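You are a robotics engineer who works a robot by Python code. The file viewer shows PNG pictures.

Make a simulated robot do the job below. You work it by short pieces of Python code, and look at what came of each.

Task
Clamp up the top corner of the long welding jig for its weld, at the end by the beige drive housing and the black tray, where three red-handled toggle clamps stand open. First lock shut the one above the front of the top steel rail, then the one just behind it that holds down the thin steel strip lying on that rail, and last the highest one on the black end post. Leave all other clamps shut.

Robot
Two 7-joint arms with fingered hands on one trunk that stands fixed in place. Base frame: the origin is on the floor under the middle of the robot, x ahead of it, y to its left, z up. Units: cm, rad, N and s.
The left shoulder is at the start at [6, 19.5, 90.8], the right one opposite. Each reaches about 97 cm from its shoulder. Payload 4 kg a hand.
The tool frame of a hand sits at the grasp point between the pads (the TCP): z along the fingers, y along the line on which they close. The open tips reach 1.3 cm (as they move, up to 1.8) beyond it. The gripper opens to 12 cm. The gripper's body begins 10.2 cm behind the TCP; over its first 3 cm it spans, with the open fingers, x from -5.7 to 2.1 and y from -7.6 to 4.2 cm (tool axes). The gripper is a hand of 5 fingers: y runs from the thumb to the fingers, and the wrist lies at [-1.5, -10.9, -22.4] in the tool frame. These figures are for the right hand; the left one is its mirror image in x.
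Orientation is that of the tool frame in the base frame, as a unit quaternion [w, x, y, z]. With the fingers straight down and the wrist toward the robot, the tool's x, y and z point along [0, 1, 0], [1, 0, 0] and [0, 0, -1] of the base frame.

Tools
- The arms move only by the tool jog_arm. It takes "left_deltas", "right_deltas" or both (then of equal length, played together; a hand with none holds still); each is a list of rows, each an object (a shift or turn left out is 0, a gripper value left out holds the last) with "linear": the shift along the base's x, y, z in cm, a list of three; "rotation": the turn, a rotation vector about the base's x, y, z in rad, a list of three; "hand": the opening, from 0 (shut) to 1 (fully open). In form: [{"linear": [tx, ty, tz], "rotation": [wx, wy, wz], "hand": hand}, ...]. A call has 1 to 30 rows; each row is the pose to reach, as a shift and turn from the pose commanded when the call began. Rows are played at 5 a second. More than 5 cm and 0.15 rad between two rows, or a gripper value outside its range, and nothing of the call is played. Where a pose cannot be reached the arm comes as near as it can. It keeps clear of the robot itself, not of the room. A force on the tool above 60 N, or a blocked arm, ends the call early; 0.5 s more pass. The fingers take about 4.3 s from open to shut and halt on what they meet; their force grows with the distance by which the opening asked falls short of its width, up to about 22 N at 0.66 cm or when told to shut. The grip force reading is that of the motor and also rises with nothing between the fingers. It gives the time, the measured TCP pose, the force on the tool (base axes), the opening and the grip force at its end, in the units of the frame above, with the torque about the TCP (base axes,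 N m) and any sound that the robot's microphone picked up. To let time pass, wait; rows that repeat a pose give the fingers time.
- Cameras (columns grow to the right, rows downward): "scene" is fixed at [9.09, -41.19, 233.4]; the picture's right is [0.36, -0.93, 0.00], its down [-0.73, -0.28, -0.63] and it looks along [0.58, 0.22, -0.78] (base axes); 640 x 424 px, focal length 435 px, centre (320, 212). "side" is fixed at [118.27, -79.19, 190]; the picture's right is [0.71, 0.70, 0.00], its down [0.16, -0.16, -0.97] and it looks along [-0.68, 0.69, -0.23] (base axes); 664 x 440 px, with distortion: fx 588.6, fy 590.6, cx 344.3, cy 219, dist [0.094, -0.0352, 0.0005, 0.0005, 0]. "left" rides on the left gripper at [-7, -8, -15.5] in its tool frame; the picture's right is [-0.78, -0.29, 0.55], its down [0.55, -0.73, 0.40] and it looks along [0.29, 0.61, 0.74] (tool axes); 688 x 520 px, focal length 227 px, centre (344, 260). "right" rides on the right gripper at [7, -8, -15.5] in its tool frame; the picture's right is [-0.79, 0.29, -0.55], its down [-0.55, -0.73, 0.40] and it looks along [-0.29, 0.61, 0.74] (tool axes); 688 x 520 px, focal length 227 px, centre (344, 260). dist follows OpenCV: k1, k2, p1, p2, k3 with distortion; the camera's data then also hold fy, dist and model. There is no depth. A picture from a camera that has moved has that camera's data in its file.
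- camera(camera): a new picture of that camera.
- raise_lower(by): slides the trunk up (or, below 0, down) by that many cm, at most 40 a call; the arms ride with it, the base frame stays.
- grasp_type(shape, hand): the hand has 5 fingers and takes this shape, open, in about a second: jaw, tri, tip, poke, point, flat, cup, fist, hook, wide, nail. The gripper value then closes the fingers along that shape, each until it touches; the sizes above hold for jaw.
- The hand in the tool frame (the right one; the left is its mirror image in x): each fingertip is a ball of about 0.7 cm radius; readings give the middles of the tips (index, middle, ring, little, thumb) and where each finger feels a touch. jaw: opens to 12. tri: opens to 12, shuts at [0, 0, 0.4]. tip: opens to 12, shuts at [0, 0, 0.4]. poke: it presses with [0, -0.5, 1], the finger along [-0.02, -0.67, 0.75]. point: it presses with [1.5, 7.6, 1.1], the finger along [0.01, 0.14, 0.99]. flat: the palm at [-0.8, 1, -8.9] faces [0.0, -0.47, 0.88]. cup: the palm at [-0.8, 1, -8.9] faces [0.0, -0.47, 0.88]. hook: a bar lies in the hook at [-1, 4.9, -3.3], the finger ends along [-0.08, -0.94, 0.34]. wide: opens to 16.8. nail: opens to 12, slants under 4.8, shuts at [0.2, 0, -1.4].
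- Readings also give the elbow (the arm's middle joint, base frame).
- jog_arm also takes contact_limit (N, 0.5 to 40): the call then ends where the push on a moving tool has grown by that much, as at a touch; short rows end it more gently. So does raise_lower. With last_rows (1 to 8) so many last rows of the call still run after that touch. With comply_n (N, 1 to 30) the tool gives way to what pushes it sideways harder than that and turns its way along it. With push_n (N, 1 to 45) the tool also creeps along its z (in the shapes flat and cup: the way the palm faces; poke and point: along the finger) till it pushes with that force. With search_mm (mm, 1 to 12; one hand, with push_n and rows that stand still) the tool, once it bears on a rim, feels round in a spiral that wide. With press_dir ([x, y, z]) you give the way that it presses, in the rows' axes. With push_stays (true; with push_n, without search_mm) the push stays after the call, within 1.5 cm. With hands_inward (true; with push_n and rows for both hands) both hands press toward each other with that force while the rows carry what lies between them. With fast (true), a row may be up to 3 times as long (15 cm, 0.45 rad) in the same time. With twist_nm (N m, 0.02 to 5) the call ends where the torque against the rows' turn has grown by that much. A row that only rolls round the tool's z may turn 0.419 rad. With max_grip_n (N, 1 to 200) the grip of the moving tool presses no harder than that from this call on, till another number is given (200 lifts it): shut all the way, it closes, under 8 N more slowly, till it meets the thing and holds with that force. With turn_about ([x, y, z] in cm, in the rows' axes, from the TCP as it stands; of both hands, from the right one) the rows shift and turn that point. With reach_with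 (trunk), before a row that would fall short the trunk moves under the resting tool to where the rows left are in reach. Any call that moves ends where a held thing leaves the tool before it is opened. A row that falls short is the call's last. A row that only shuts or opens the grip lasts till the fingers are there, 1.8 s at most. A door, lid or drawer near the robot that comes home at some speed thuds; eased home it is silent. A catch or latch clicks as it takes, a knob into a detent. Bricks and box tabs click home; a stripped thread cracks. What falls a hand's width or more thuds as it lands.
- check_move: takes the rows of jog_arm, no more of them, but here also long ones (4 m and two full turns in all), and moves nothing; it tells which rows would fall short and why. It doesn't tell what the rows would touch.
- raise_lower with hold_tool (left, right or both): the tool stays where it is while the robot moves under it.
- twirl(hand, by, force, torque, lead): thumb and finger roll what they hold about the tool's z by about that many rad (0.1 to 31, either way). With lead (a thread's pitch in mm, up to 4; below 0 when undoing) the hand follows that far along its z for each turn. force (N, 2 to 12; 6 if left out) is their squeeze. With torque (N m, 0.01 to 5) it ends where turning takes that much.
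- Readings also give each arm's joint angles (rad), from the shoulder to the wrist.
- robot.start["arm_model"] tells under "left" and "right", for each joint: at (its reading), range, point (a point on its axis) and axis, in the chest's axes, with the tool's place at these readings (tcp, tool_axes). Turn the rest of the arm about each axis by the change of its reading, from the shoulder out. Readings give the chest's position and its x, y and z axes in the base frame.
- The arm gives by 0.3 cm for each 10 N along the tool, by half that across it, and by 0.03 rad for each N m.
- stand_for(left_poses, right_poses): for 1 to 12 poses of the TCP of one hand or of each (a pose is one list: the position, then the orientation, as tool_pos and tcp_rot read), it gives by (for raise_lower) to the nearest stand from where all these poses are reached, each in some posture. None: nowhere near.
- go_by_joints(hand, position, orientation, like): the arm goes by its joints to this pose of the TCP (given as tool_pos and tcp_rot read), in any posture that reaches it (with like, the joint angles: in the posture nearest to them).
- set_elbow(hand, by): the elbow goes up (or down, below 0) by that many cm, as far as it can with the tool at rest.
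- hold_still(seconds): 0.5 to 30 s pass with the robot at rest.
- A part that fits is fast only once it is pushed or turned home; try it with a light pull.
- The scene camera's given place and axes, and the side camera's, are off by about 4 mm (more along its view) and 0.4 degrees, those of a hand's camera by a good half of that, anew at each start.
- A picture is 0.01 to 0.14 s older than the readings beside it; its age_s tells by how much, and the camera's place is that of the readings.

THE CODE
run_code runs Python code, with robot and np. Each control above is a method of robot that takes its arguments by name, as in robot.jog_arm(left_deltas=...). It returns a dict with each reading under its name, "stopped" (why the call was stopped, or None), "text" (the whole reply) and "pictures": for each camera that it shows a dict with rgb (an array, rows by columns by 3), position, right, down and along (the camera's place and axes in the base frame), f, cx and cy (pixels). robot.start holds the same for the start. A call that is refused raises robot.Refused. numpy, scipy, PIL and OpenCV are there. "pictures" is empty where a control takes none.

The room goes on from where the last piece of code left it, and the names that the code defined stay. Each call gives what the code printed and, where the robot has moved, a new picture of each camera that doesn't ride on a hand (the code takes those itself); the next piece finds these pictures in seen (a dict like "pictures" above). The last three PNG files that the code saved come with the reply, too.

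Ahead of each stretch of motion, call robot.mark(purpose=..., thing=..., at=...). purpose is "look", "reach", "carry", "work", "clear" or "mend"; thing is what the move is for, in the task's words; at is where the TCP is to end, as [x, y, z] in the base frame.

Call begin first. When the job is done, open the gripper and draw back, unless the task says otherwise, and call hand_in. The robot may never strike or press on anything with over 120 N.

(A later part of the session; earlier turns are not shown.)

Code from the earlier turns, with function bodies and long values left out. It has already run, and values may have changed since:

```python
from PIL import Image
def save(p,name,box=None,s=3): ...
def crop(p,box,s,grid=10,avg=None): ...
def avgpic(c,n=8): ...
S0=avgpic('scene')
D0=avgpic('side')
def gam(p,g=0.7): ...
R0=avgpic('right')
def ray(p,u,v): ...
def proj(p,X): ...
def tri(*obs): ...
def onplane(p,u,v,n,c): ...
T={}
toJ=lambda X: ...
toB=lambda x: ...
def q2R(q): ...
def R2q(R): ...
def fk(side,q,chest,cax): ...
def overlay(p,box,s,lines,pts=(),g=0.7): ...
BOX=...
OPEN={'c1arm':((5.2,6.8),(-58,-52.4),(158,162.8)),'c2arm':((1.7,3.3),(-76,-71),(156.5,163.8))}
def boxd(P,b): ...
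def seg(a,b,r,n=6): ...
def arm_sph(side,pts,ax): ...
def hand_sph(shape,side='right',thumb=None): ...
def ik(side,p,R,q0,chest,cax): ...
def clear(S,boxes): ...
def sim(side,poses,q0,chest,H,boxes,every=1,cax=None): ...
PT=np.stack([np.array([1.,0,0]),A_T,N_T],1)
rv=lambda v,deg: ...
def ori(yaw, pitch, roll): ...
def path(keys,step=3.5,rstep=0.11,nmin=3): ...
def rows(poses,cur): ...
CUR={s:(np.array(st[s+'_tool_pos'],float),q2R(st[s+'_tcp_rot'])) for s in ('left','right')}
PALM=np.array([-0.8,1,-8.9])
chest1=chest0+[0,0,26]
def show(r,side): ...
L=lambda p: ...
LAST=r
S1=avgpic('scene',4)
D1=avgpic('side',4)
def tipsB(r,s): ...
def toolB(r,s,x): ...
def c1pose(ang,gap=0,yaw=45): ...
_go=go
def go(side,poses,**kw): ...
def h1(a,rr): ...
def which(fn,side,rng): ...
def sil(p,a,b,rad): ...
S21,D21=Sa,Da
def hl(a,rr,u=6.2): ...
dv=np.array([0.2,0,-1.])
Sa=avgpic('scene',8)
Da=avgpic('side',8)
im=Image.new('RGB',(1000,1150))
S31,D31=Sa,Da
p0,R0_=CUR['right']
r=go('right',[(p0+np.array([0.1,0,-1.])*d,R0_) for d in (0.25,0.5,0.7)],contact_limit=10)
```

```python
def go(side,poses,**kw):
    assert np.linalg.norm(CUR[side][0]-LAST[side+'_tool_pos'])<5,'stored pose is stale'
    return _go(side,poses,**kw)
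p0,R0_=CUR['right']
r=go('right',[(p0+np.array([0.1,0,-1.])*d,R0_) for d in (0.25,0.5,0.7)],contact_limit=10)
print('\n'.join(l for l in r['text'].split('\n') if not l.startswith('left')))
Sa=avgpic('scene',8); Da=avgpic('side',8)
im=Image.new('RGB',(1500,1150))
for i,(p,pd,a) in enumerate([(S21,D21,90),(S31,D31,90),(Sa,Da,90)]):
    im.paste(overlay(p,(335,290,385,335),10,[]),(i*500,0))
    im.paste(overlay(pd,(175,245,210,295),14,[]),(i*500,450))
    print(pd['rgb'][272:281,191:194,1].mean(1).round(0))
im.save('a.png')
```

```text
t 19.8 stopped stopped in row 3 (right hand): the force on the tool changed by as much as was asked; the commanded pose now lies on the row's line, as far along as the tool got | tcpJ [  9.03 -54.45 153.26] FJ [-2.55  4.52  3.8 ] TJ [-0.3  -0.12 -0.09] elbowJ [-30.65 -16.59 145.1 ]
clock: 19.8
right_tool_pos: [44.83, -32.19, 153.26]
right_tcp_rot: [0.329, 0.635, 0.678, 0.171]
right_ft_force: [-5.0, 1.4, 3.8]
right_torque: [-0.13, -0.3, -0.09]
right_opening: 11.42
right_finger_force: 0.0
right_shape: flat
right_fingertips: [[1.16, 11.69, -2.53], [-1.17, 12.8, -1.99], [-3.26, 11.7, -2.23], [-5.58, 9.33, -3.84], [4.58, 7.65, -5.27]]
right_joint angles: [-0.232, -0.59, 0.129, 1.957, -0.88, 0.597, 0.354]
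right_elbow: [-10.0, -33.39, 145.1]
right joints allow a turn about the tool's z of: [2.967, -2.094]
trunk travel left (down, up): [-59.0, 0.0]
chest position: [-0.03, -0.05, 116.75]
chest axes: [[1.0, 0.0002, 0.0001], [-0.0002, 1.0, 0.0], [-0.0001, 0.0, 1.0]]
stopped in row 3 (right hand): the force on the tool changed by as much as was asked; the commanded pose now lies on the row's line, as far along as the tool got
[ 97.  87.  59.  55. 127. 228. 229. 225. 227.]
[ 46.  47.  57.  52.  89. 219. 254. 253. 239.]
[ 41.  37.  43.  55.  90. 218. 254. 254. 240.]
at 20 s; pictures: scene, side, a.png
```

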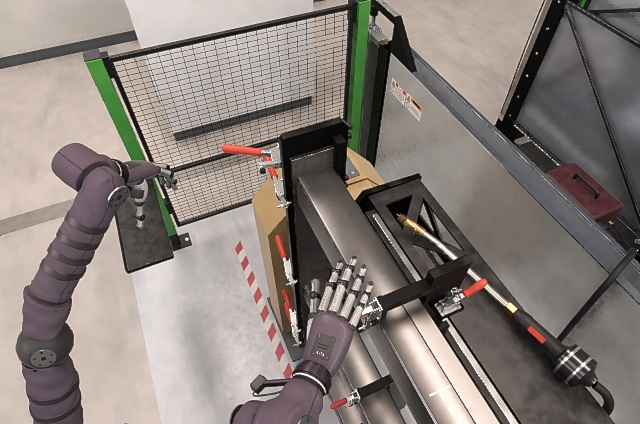

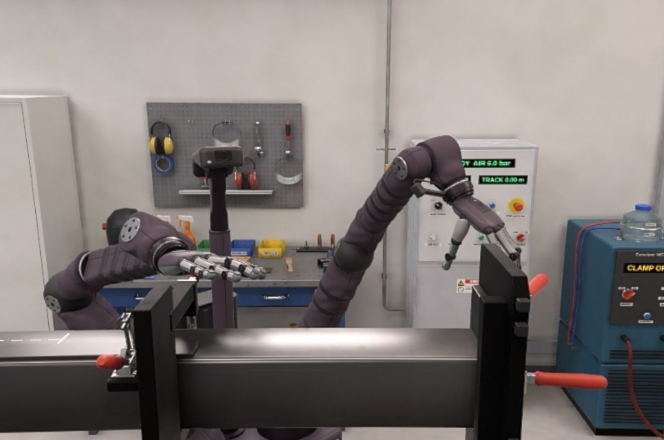

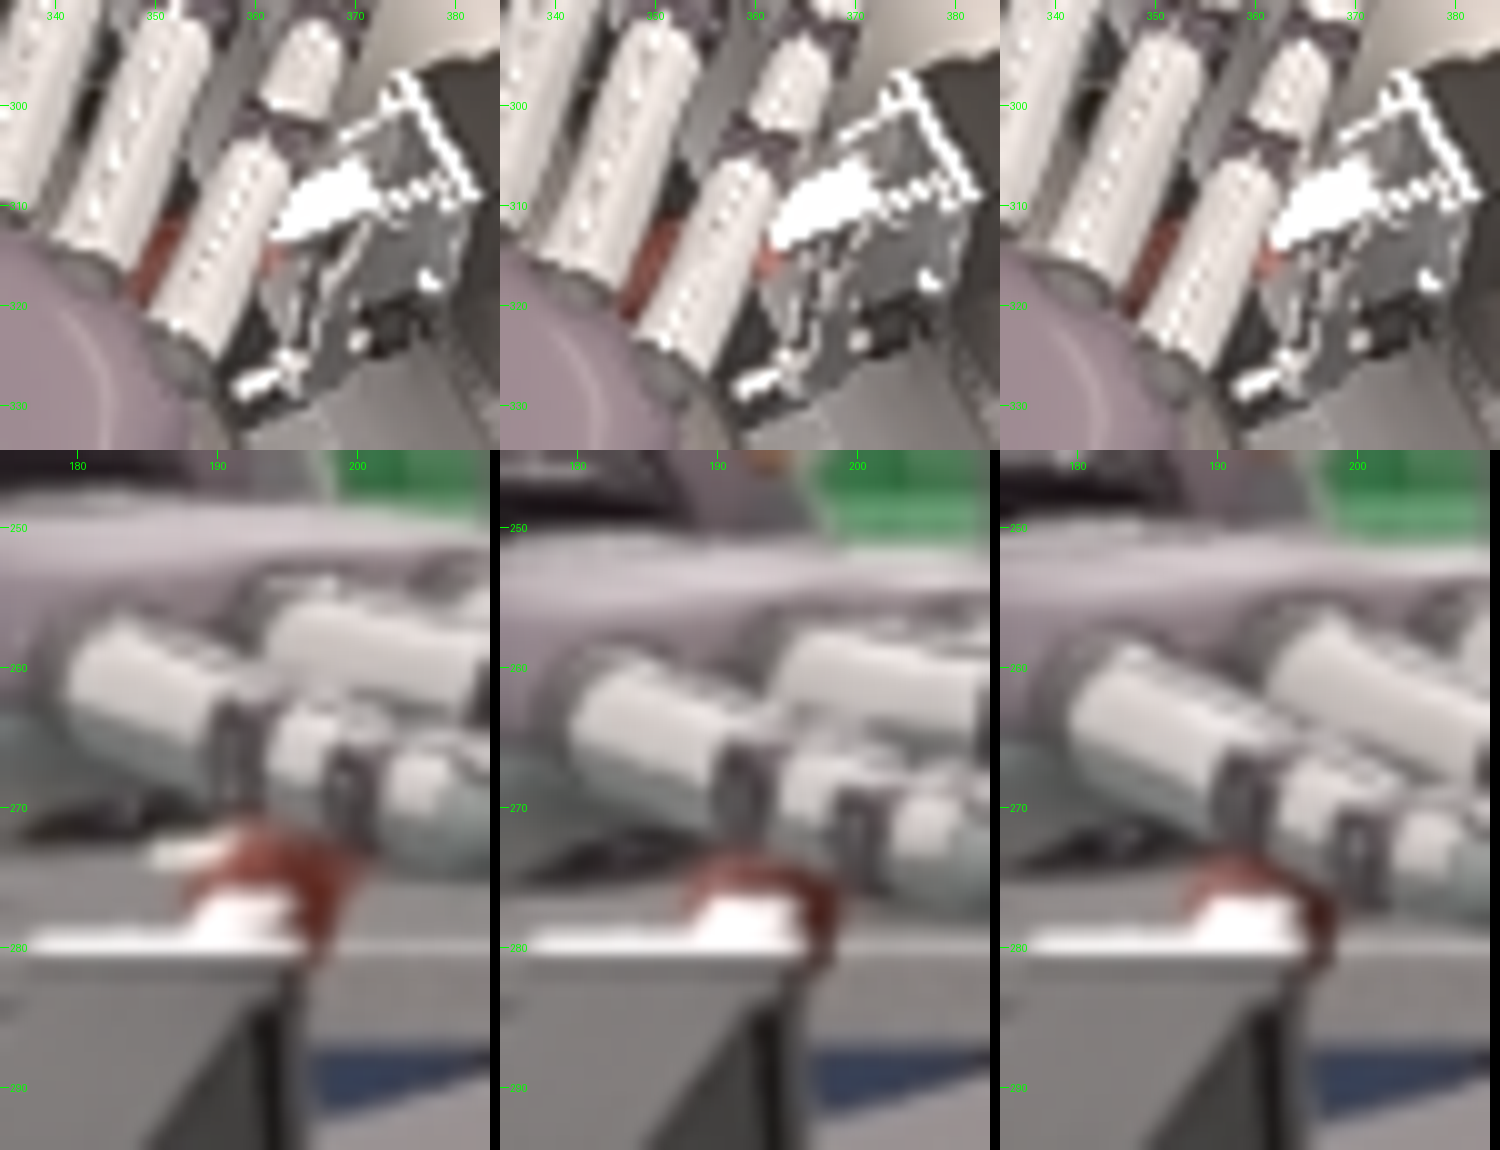

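```python
rF=[x for x in [LAST]][0]
Rf=q2R([0.113,0.634,0.741,0.19]); pf=np.array([45.89,-17.8,164.5])
for n,o in dict(l_mcp=((S1,299,248),(D1,257.5,185.5)),l_pip=((S1,305.3,233),(D1,279.5,199.3)),l_dip=((S1,308.2,225.7),(D1,291,206.7)),l_tip=((S1,310.5,221.7),(D1,300.3,211.5)),
 r_mcp=((S1,288.5,241),(D1,271,181.5)),r_pip=((S1,296.7,218.3),(D1,298,192.5)),r_dip=((S1,301,209.3),(D1,314,203)),r_tip=((S1,303,207),(D1,324,211.8)),
 m_mcp=((S1,276.7,235.5),(D1,282,178)),m_pip=((S1,286.7,212),(D1,311,189.7)),m_dip=((S1,291,202),(D1,329,200.5)),m_tip=((S1,293.2,198.5),(D1,339.2,208.3))).items():
    X,e=tri(*o); x=Rf.T@(X+toB([0.2,-0.15,0])-pf); print(n,x,'palm',PT.T@(x-PALM)+[-0.8,0,0],e)
CROOK=np.array([-1,4.9,-3.3])
def hp(c,yaw,pitch,roll,pt=CROOK): R=ori(yaw,pitch,roll); return toB(c)-R@pt,R
print(toJ(toolB(LAST,'right',CROOK)))
BOX['c1handle']=((5.2,7),(-59,-50.8),(160.2,162))
via=hp([-4.5,-72,168],15,5,65)
keys=[CUR['right'],hp([8.5,-58,164.5],42,-15,5),hp([1,-63.5,168],28,-5,35),via]
p3=path(keys)
q=sim('right',p3,LAST['right_joint angles'],chest1,hand_sph('flat',thumb=(4.6,7.6,-5.3)),{**BOX,'c2arm':OPEN['c2arm']})
print(robot.check_move(right_deltas=rows(p3,CUR['right']))['text'])
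```

```text
l_mcp [-5.16  2.77 -9.92] palm [-5.16  1.08 -1.73] [0.2, 0.2]
l_pip [-5.3   6.02 -6.51] palm [-5.3   5.56 -0.26] [0.15, 0.15]
l_dip [-5.37  7.7  -4.76] palm [-5.37  7.86  0.5 ] [0.16, 0.16]
l_tip [-5.4   8.87 -3.5 ] palm [-5.4   9.48  1.05] [0.01, 0.01]
r_mcp [-3.12  3.66 -9.76] palm [-3.12  1.94 -2.01] [0.09, 0.09]
r_pip [-3.28  8.26 -6.39] palm [-3.28  7.59 -1.2 ] [0.17, 0.17]
r_dip [-3.4  10.53 -3.93] palm [-3.4  10.74 -0.11] [0.18, 0.18]
r_tip [-3.39 11.53 -2.11] palm [-3.39 12.48  1.04] [0.07, 0.07]
m_mcp [-1.    4.16 -9.71] palm [-1.    2.41 -2.2 ] [0.09, 0.09]
m_pip [-1.25  9.11 -6.06] palm [-1.25  8.49 -1.31] [0.14, 0.14]
m_dip [-1.24 11.62 -3.42] palm [-1.24 11.95 -0.17] [0.16, 0.16]
m_tip [-1.24 12.81 -1.72] palm [-1.24 13.8   0.77] [0.12, 0.12]
[ 10.28 -55.26 159.06]
0 tcp [  8.77 -54.88 154.56] wr [ -7. -38. 164.] el [-30. -17. 145.] q [-0.25 -0.56  0.12  1.89 -0.85  0.65  0.34] e0.0 ('c1handle', 5.2) ('c1handle', -0.3)
1 tcp [  8.22 -55.77 157.22] wr [ -7. -39. 167.] el [-29. -19. 146.] q [-0.29 -0.51  0.11  1.75 -0.8   0.74  0.31] e0.0 ('c1handle', 5.5) ('c1handle', 0.0)
2 tcp [  7.47 -56.65 159.25] wr [ -8. -40. 170.] el [-28. -20. 147.] q [-0.31 -0.45  0.09  1.61 -0.75  0.83  0.31] e0.0 ('c1handle', 6.7) ('c1handle', 1.6)
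3 tcp [  6.72 -57.24 160.44] wr [ -9. -41. 171.] el [-27. -21. 147.] q [-0.32 -0.42  0.07  1.52 -0.7   0.89  0.34] e0.0 ('c1handle', 7.9) ('c1handle', 3.2)
4 tcp [  5.99 -57.69 161.37] wr [-10. -42. 173.] el [-27. -21. 148.] q [-0.32 -0.4   0.05  1.44 -0.66  0.93  0.38] e0.0 ('c1handle', 9.1) ('c1handle', 4.5)
5 tcp [  5.28 -58.07 162.12] wr [-11. -43. 173.] el [-26. -22. 148.] q [-0.32 -0.39  0.03  1.38 -0.62  0.97  0.43] e0.0 ('c1handle', 10.3) ('post', 4.0)
6 tcp [  4.56 -58.46 162.75] wr [-13. -44. 174.] el [-26. -22. 148.] q [-0.32 -0.38  0.01  1.33 -0.58  0.99  0.49] e0.0 ('c1handle', 11.3) ('post', 4.0)
7 tcp [  3.84 -58.94 163.32] wr [-14. -45. 174.] el [-26. -22. 148.] q [-0.31 -0.37 -0.01  1.3  -0.54  1.    0.55] e0.0 ('c1handle', 12.4) ('post', 4.0)
8 tcp [  3.1  -59.57 163.92] wr [-15. -45. 174.] el [-26. -22. 148.] q [-0.31 -0.36 -0.03  1.26 -0.5   1.    0.62] e0.0 ('c1handle', 13.4) ('post', 4.6)
9 tcp [  2.39 -60.44 164.53] wr [-16. -46. 174.] el [-25. -22. 148.] q [-0.3  -0.35 -0.06  1.22 -0.47  1.01  0.68] e0.0 ('rail', 13.1) ('c2arm', 5.1)
10 tcp [  1.78 -61.55 165.11] wr [-17. -47. 174.] el [-25. -23. 148.] q [-0.29 -0.34 -0.09  1.18 -0.43  1.01  0.74] e0.0 ('rail', 12.7) ('c2arm', 5.4)
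11 tcp [  1.23 -62.86 165.66] wr [-17. -48. 174.] el [-24. -23. 148.] q [-0.29 -0.31 -0.13  1.14 -0.4   1.    0.81] e0.0 ('rail', 12.2) ('c2arm', 5.8)
12 tcp [  0.73 -64.35 166.16] wr [-18. -50. 174.] el [-24. -24. 149.] q [-0.28 -0.29 -0.17  1.09 -0.36  1.    0.87] e0.0 ('rail', 11.8) ('c2arm', 6.2)
13 tcp [  0.26 -65.98 166.61] wr [-18. -51. 173.] el [-23. -25. 149.] q [-0.28 -0.25 -0.22  1.04 -0.31  0.99  0.93] e0.0 ('rail', 11.4) ('c2arm', 7.0)
14 tcp [ -0.08 -67.27 166.92] wr [-19. -52. 173.] el [-22. -25. 149.] q [-0.28 -0.22 -0.26  1.   -0.27  0.99  0.97] e0.0 ('rail', 11.1) ('c2arm', 7.7)
15 tcp [ -0.24 -67.89 167.05] wr [-19. -53. 173.] el [-22. -26. 149.] q [-0.28 -0.21 -0.28  0.98 -0.25  0.99  0.99] e0.0 ('rail', 11.0) ('c2arm', 8.1)
every row is in reach
right fingertips at the last pose, as now bent (base frame): [[53.0, -58.9, 170.1], [53.5, -60.3, 167.9], [52.2, -60.1, 165.8], [48.9, -59.6, 164.1], [49.5, -55.8, 173.8]]
at 20 s; pictures: scene, side
```

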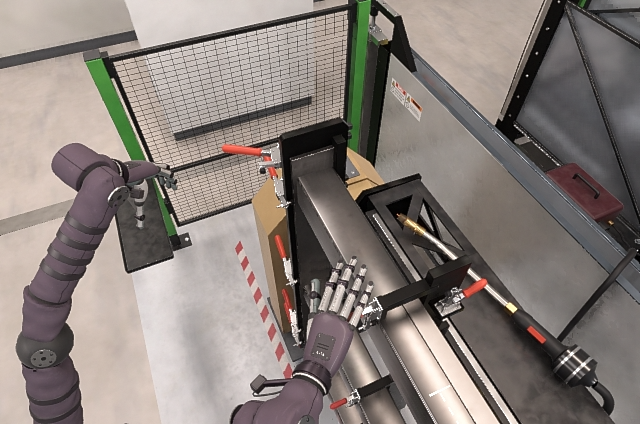

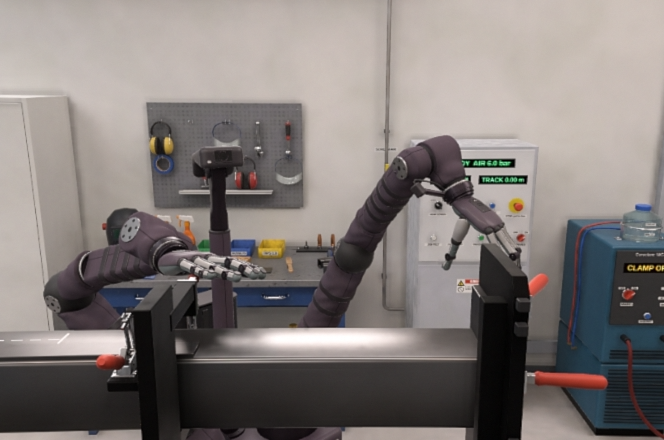

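```python
keys=[CUR['right'],hp([9.8,-56.2,164],43,-16,3),hp([1.5,-63,168],28,-5,35),via]
p3=path(keys,rstep=0.12)
robot.mark(purpose='reach',thing='toggle clamp that holds down the thin steel strip',at=L(hp([1,-81,161.5],15,15,60)[0]))
r=go('right',p3)
if r['stopped'] is None:
    r=robot.grasp_type(shape='hook',hand='right'); LAST=r
print('\n'.join(l for l in r['text'].split('\n') if not l.startswith('left')))
S2=avgpic('scene',6); D2=avgpic('side',6); R2=avgpic('right',4); r2=LAST
print(robot.camera(camera='side')['text'])
tp=list(tipsB(LAST,'right'))+[toolB(LAST,'right',CROOK)]
overlay(S2,(320,260,520,424),7,[],tp).save('a.png')
overlay(D2,(20,170,220,400),6,[],tp).save('b.png')
save(gam(R2),'c.png',None,2)
```

```text
t 23.9 stopped None | tcpJ [ -0.16 -68.36 166.55] FJ [-0.14  0.57  0.3 ] TJ [-0.01 -0.01 -0.03] elbowJ [-21.32 -25.24 149.23]
clock: 24.8
right_tool_pos: [48.16, -48.5, 166.54]
right_tcp_rot: [-0.118, 0.787, 0.278, 0.538]
right_ft_force: [-0.6, -0.8, 0.4]
right_torque: [0.0, 0.01, -0.01]
right_opening: 3.96
right_finger_force: 0.1
right_shape: hook
right_fingertips: [[0.83, 3.89, -1.55], [-1.02, 4.33, -0.76], [-2.79, 3.85, -1.15], [-4.5, 2.95, -3.01], [5.56, 6.66, -4.85]]
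right_joint angles: [-0.234, -0.204, -0.264, 0.983, -0.206, 0.984, 0.963]
right_elbow: [2.71, -32.93, 149.23]
trunk travel left (down, up): [-59.0, 0.0]
chest position: [0.14, -0.12, 116.8]
chest axes: [[1.0, 0.0, -0.0011], [0.0, 1.0, 0.0007], [0.0011, -0.0007, 1.0]]
taken
at 25 s; pictures: scene, side, a.png, b.png, c.png
```

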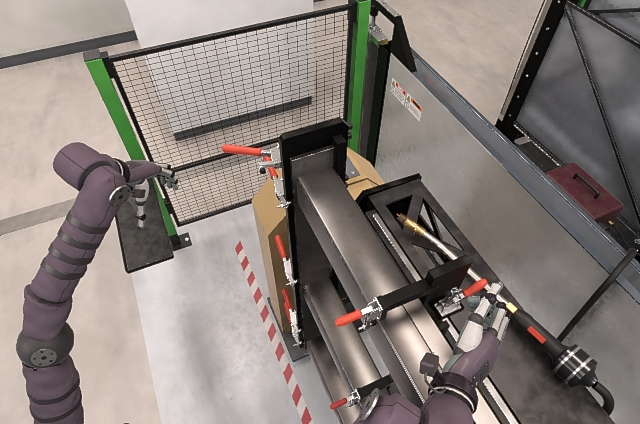

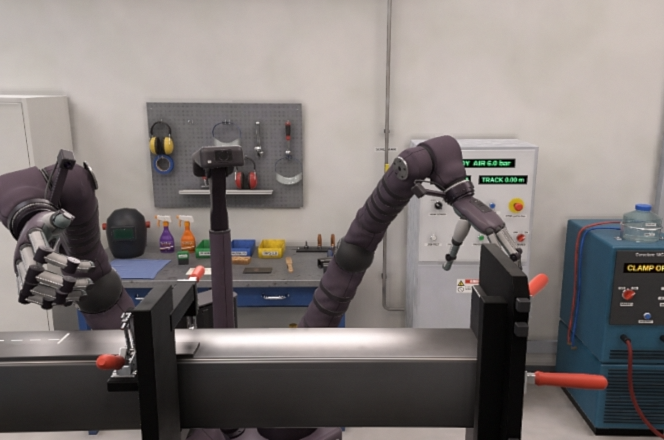

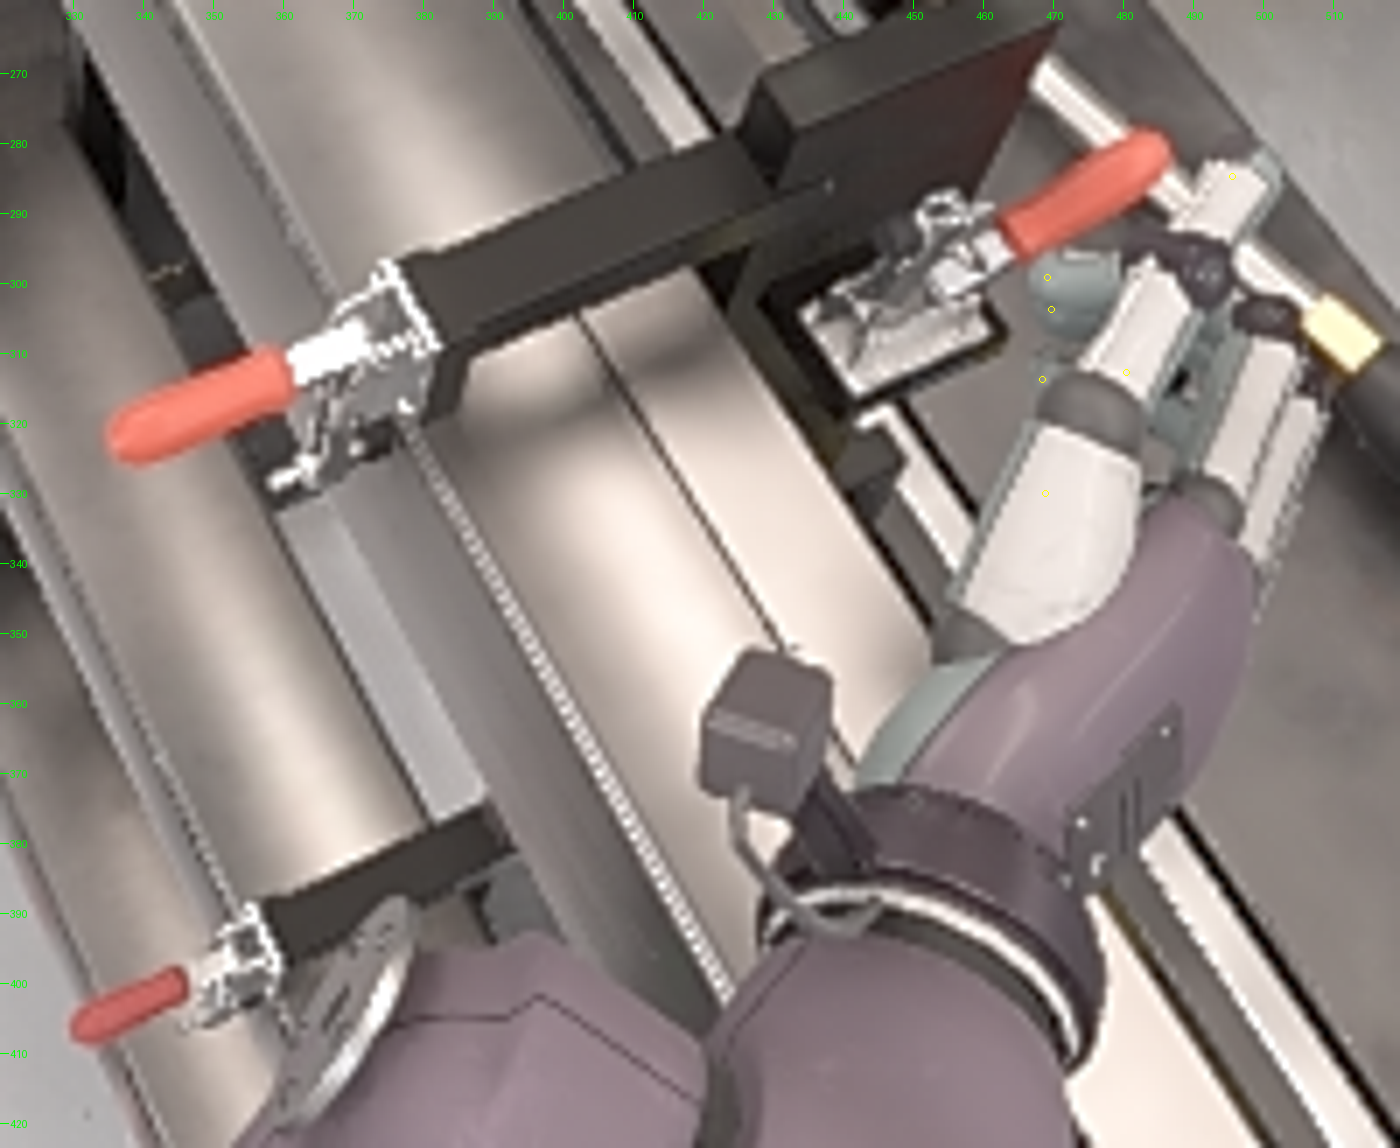

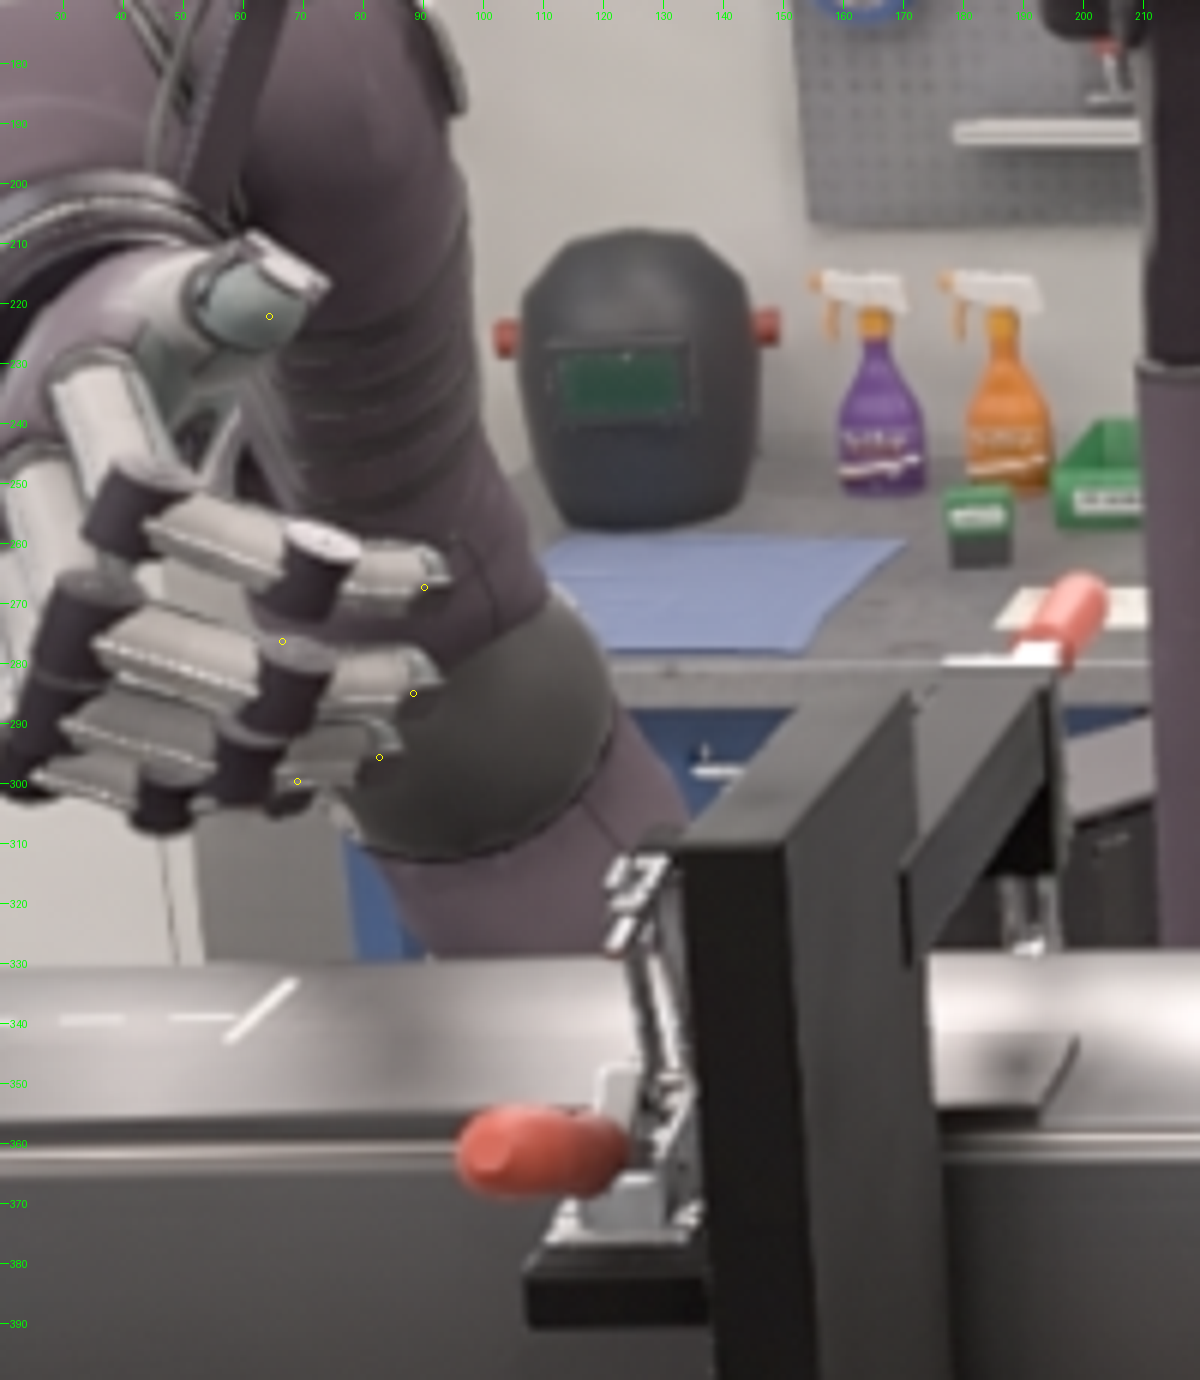

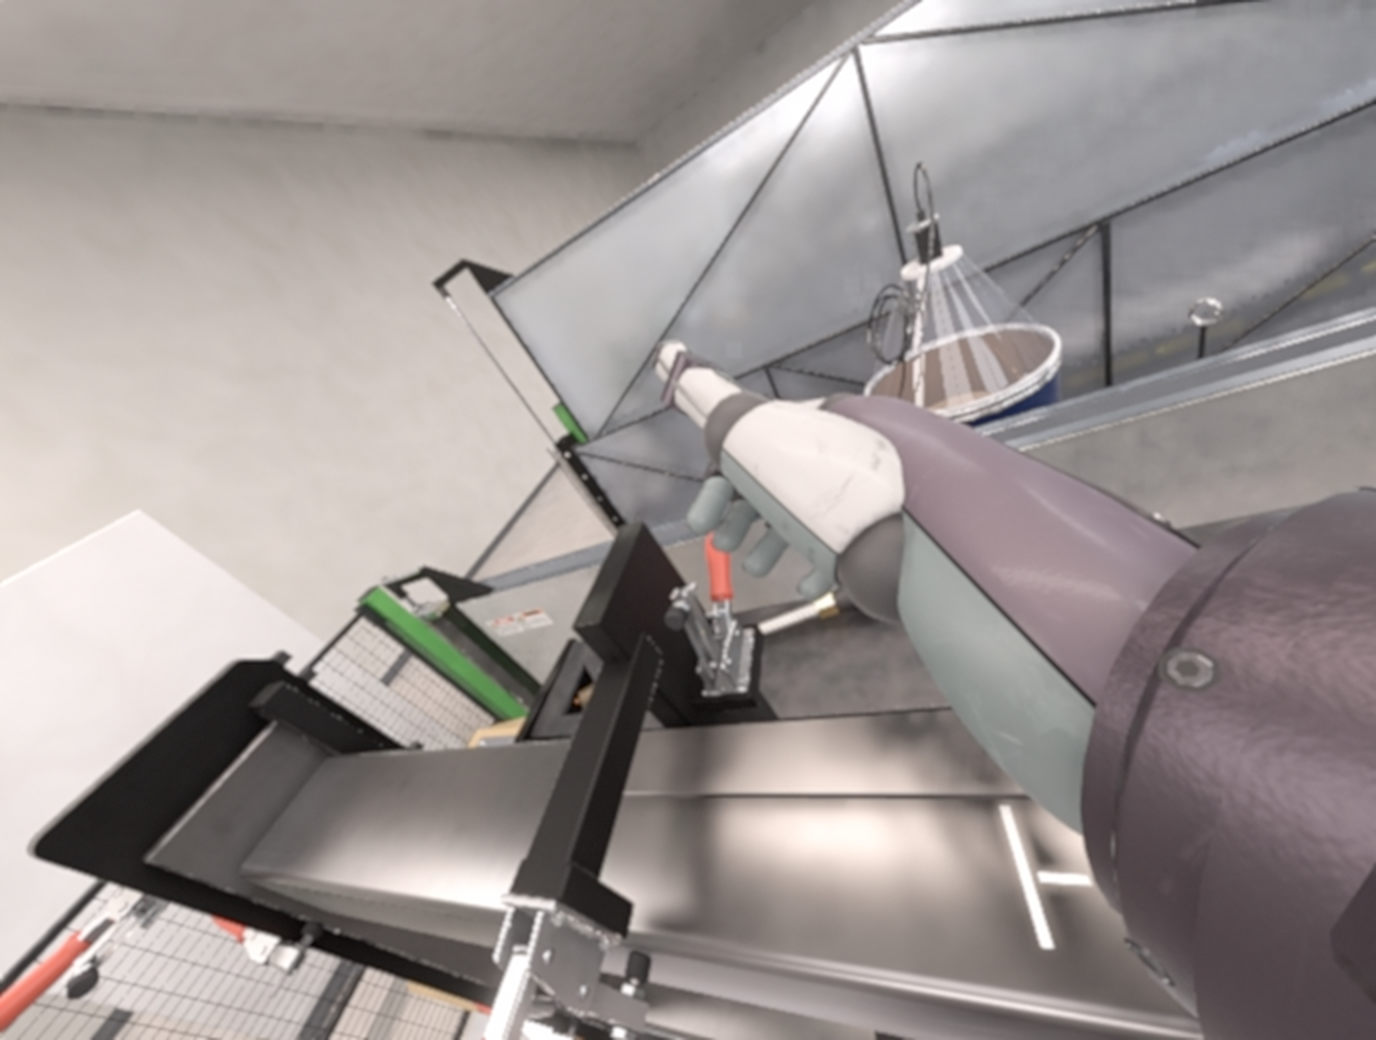

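```python
def redmask(p,box):
    a=np.asarray(p['rgb']).astype(float); m=((a[...,0]-0.5*(a[...,1]+a[...,2]))/(a[...,0]+10)>0.36)&(a[...,0]>70)
    M=np.zeros_like(m); M[box[1]:box[3],box[0]:box[2]]=m[box[1]:box[3],box[0]:box[2]]; return M
X1,e=tri((S2,338.7,321),(D2,199.3,269.5)); X0,e0=tri((S2,359.5,313.2),(D2,193.2,278)); print(toJ(X1),e,toJ(X0),e0)
im=Image.new('RGB',(1500,1400))
im.paste(overlay(S2,(455,275,520,345),11,[],tp),(0,0))
im.paste(overlay(D2,(5,220,105,315),7.5,[],tp),(730,0))
im.paste(overlay(R2,(280,225,430,360),4.6,[],tp+[T['h2tip'],T['h2base'],T['post_back_near'],T['post_front_far']]),(0,775))
im.save('a.png')
overlay(R2,(280,225,430,360),9,[],tp+[T['h2tip'],T['h2base'],T['post_back_near'],T['post_front_far']]).save('b.png')
crop(gam(R2),(230,425,340,520),10).save('c.png')
```

```text
[  5.98 -52.02 161.63] [0.12, 0.12] [  5.93 -56.03 161.59] [0.02, 0.02]
at 25 s; pictures: a.png, b.png, c.png
```

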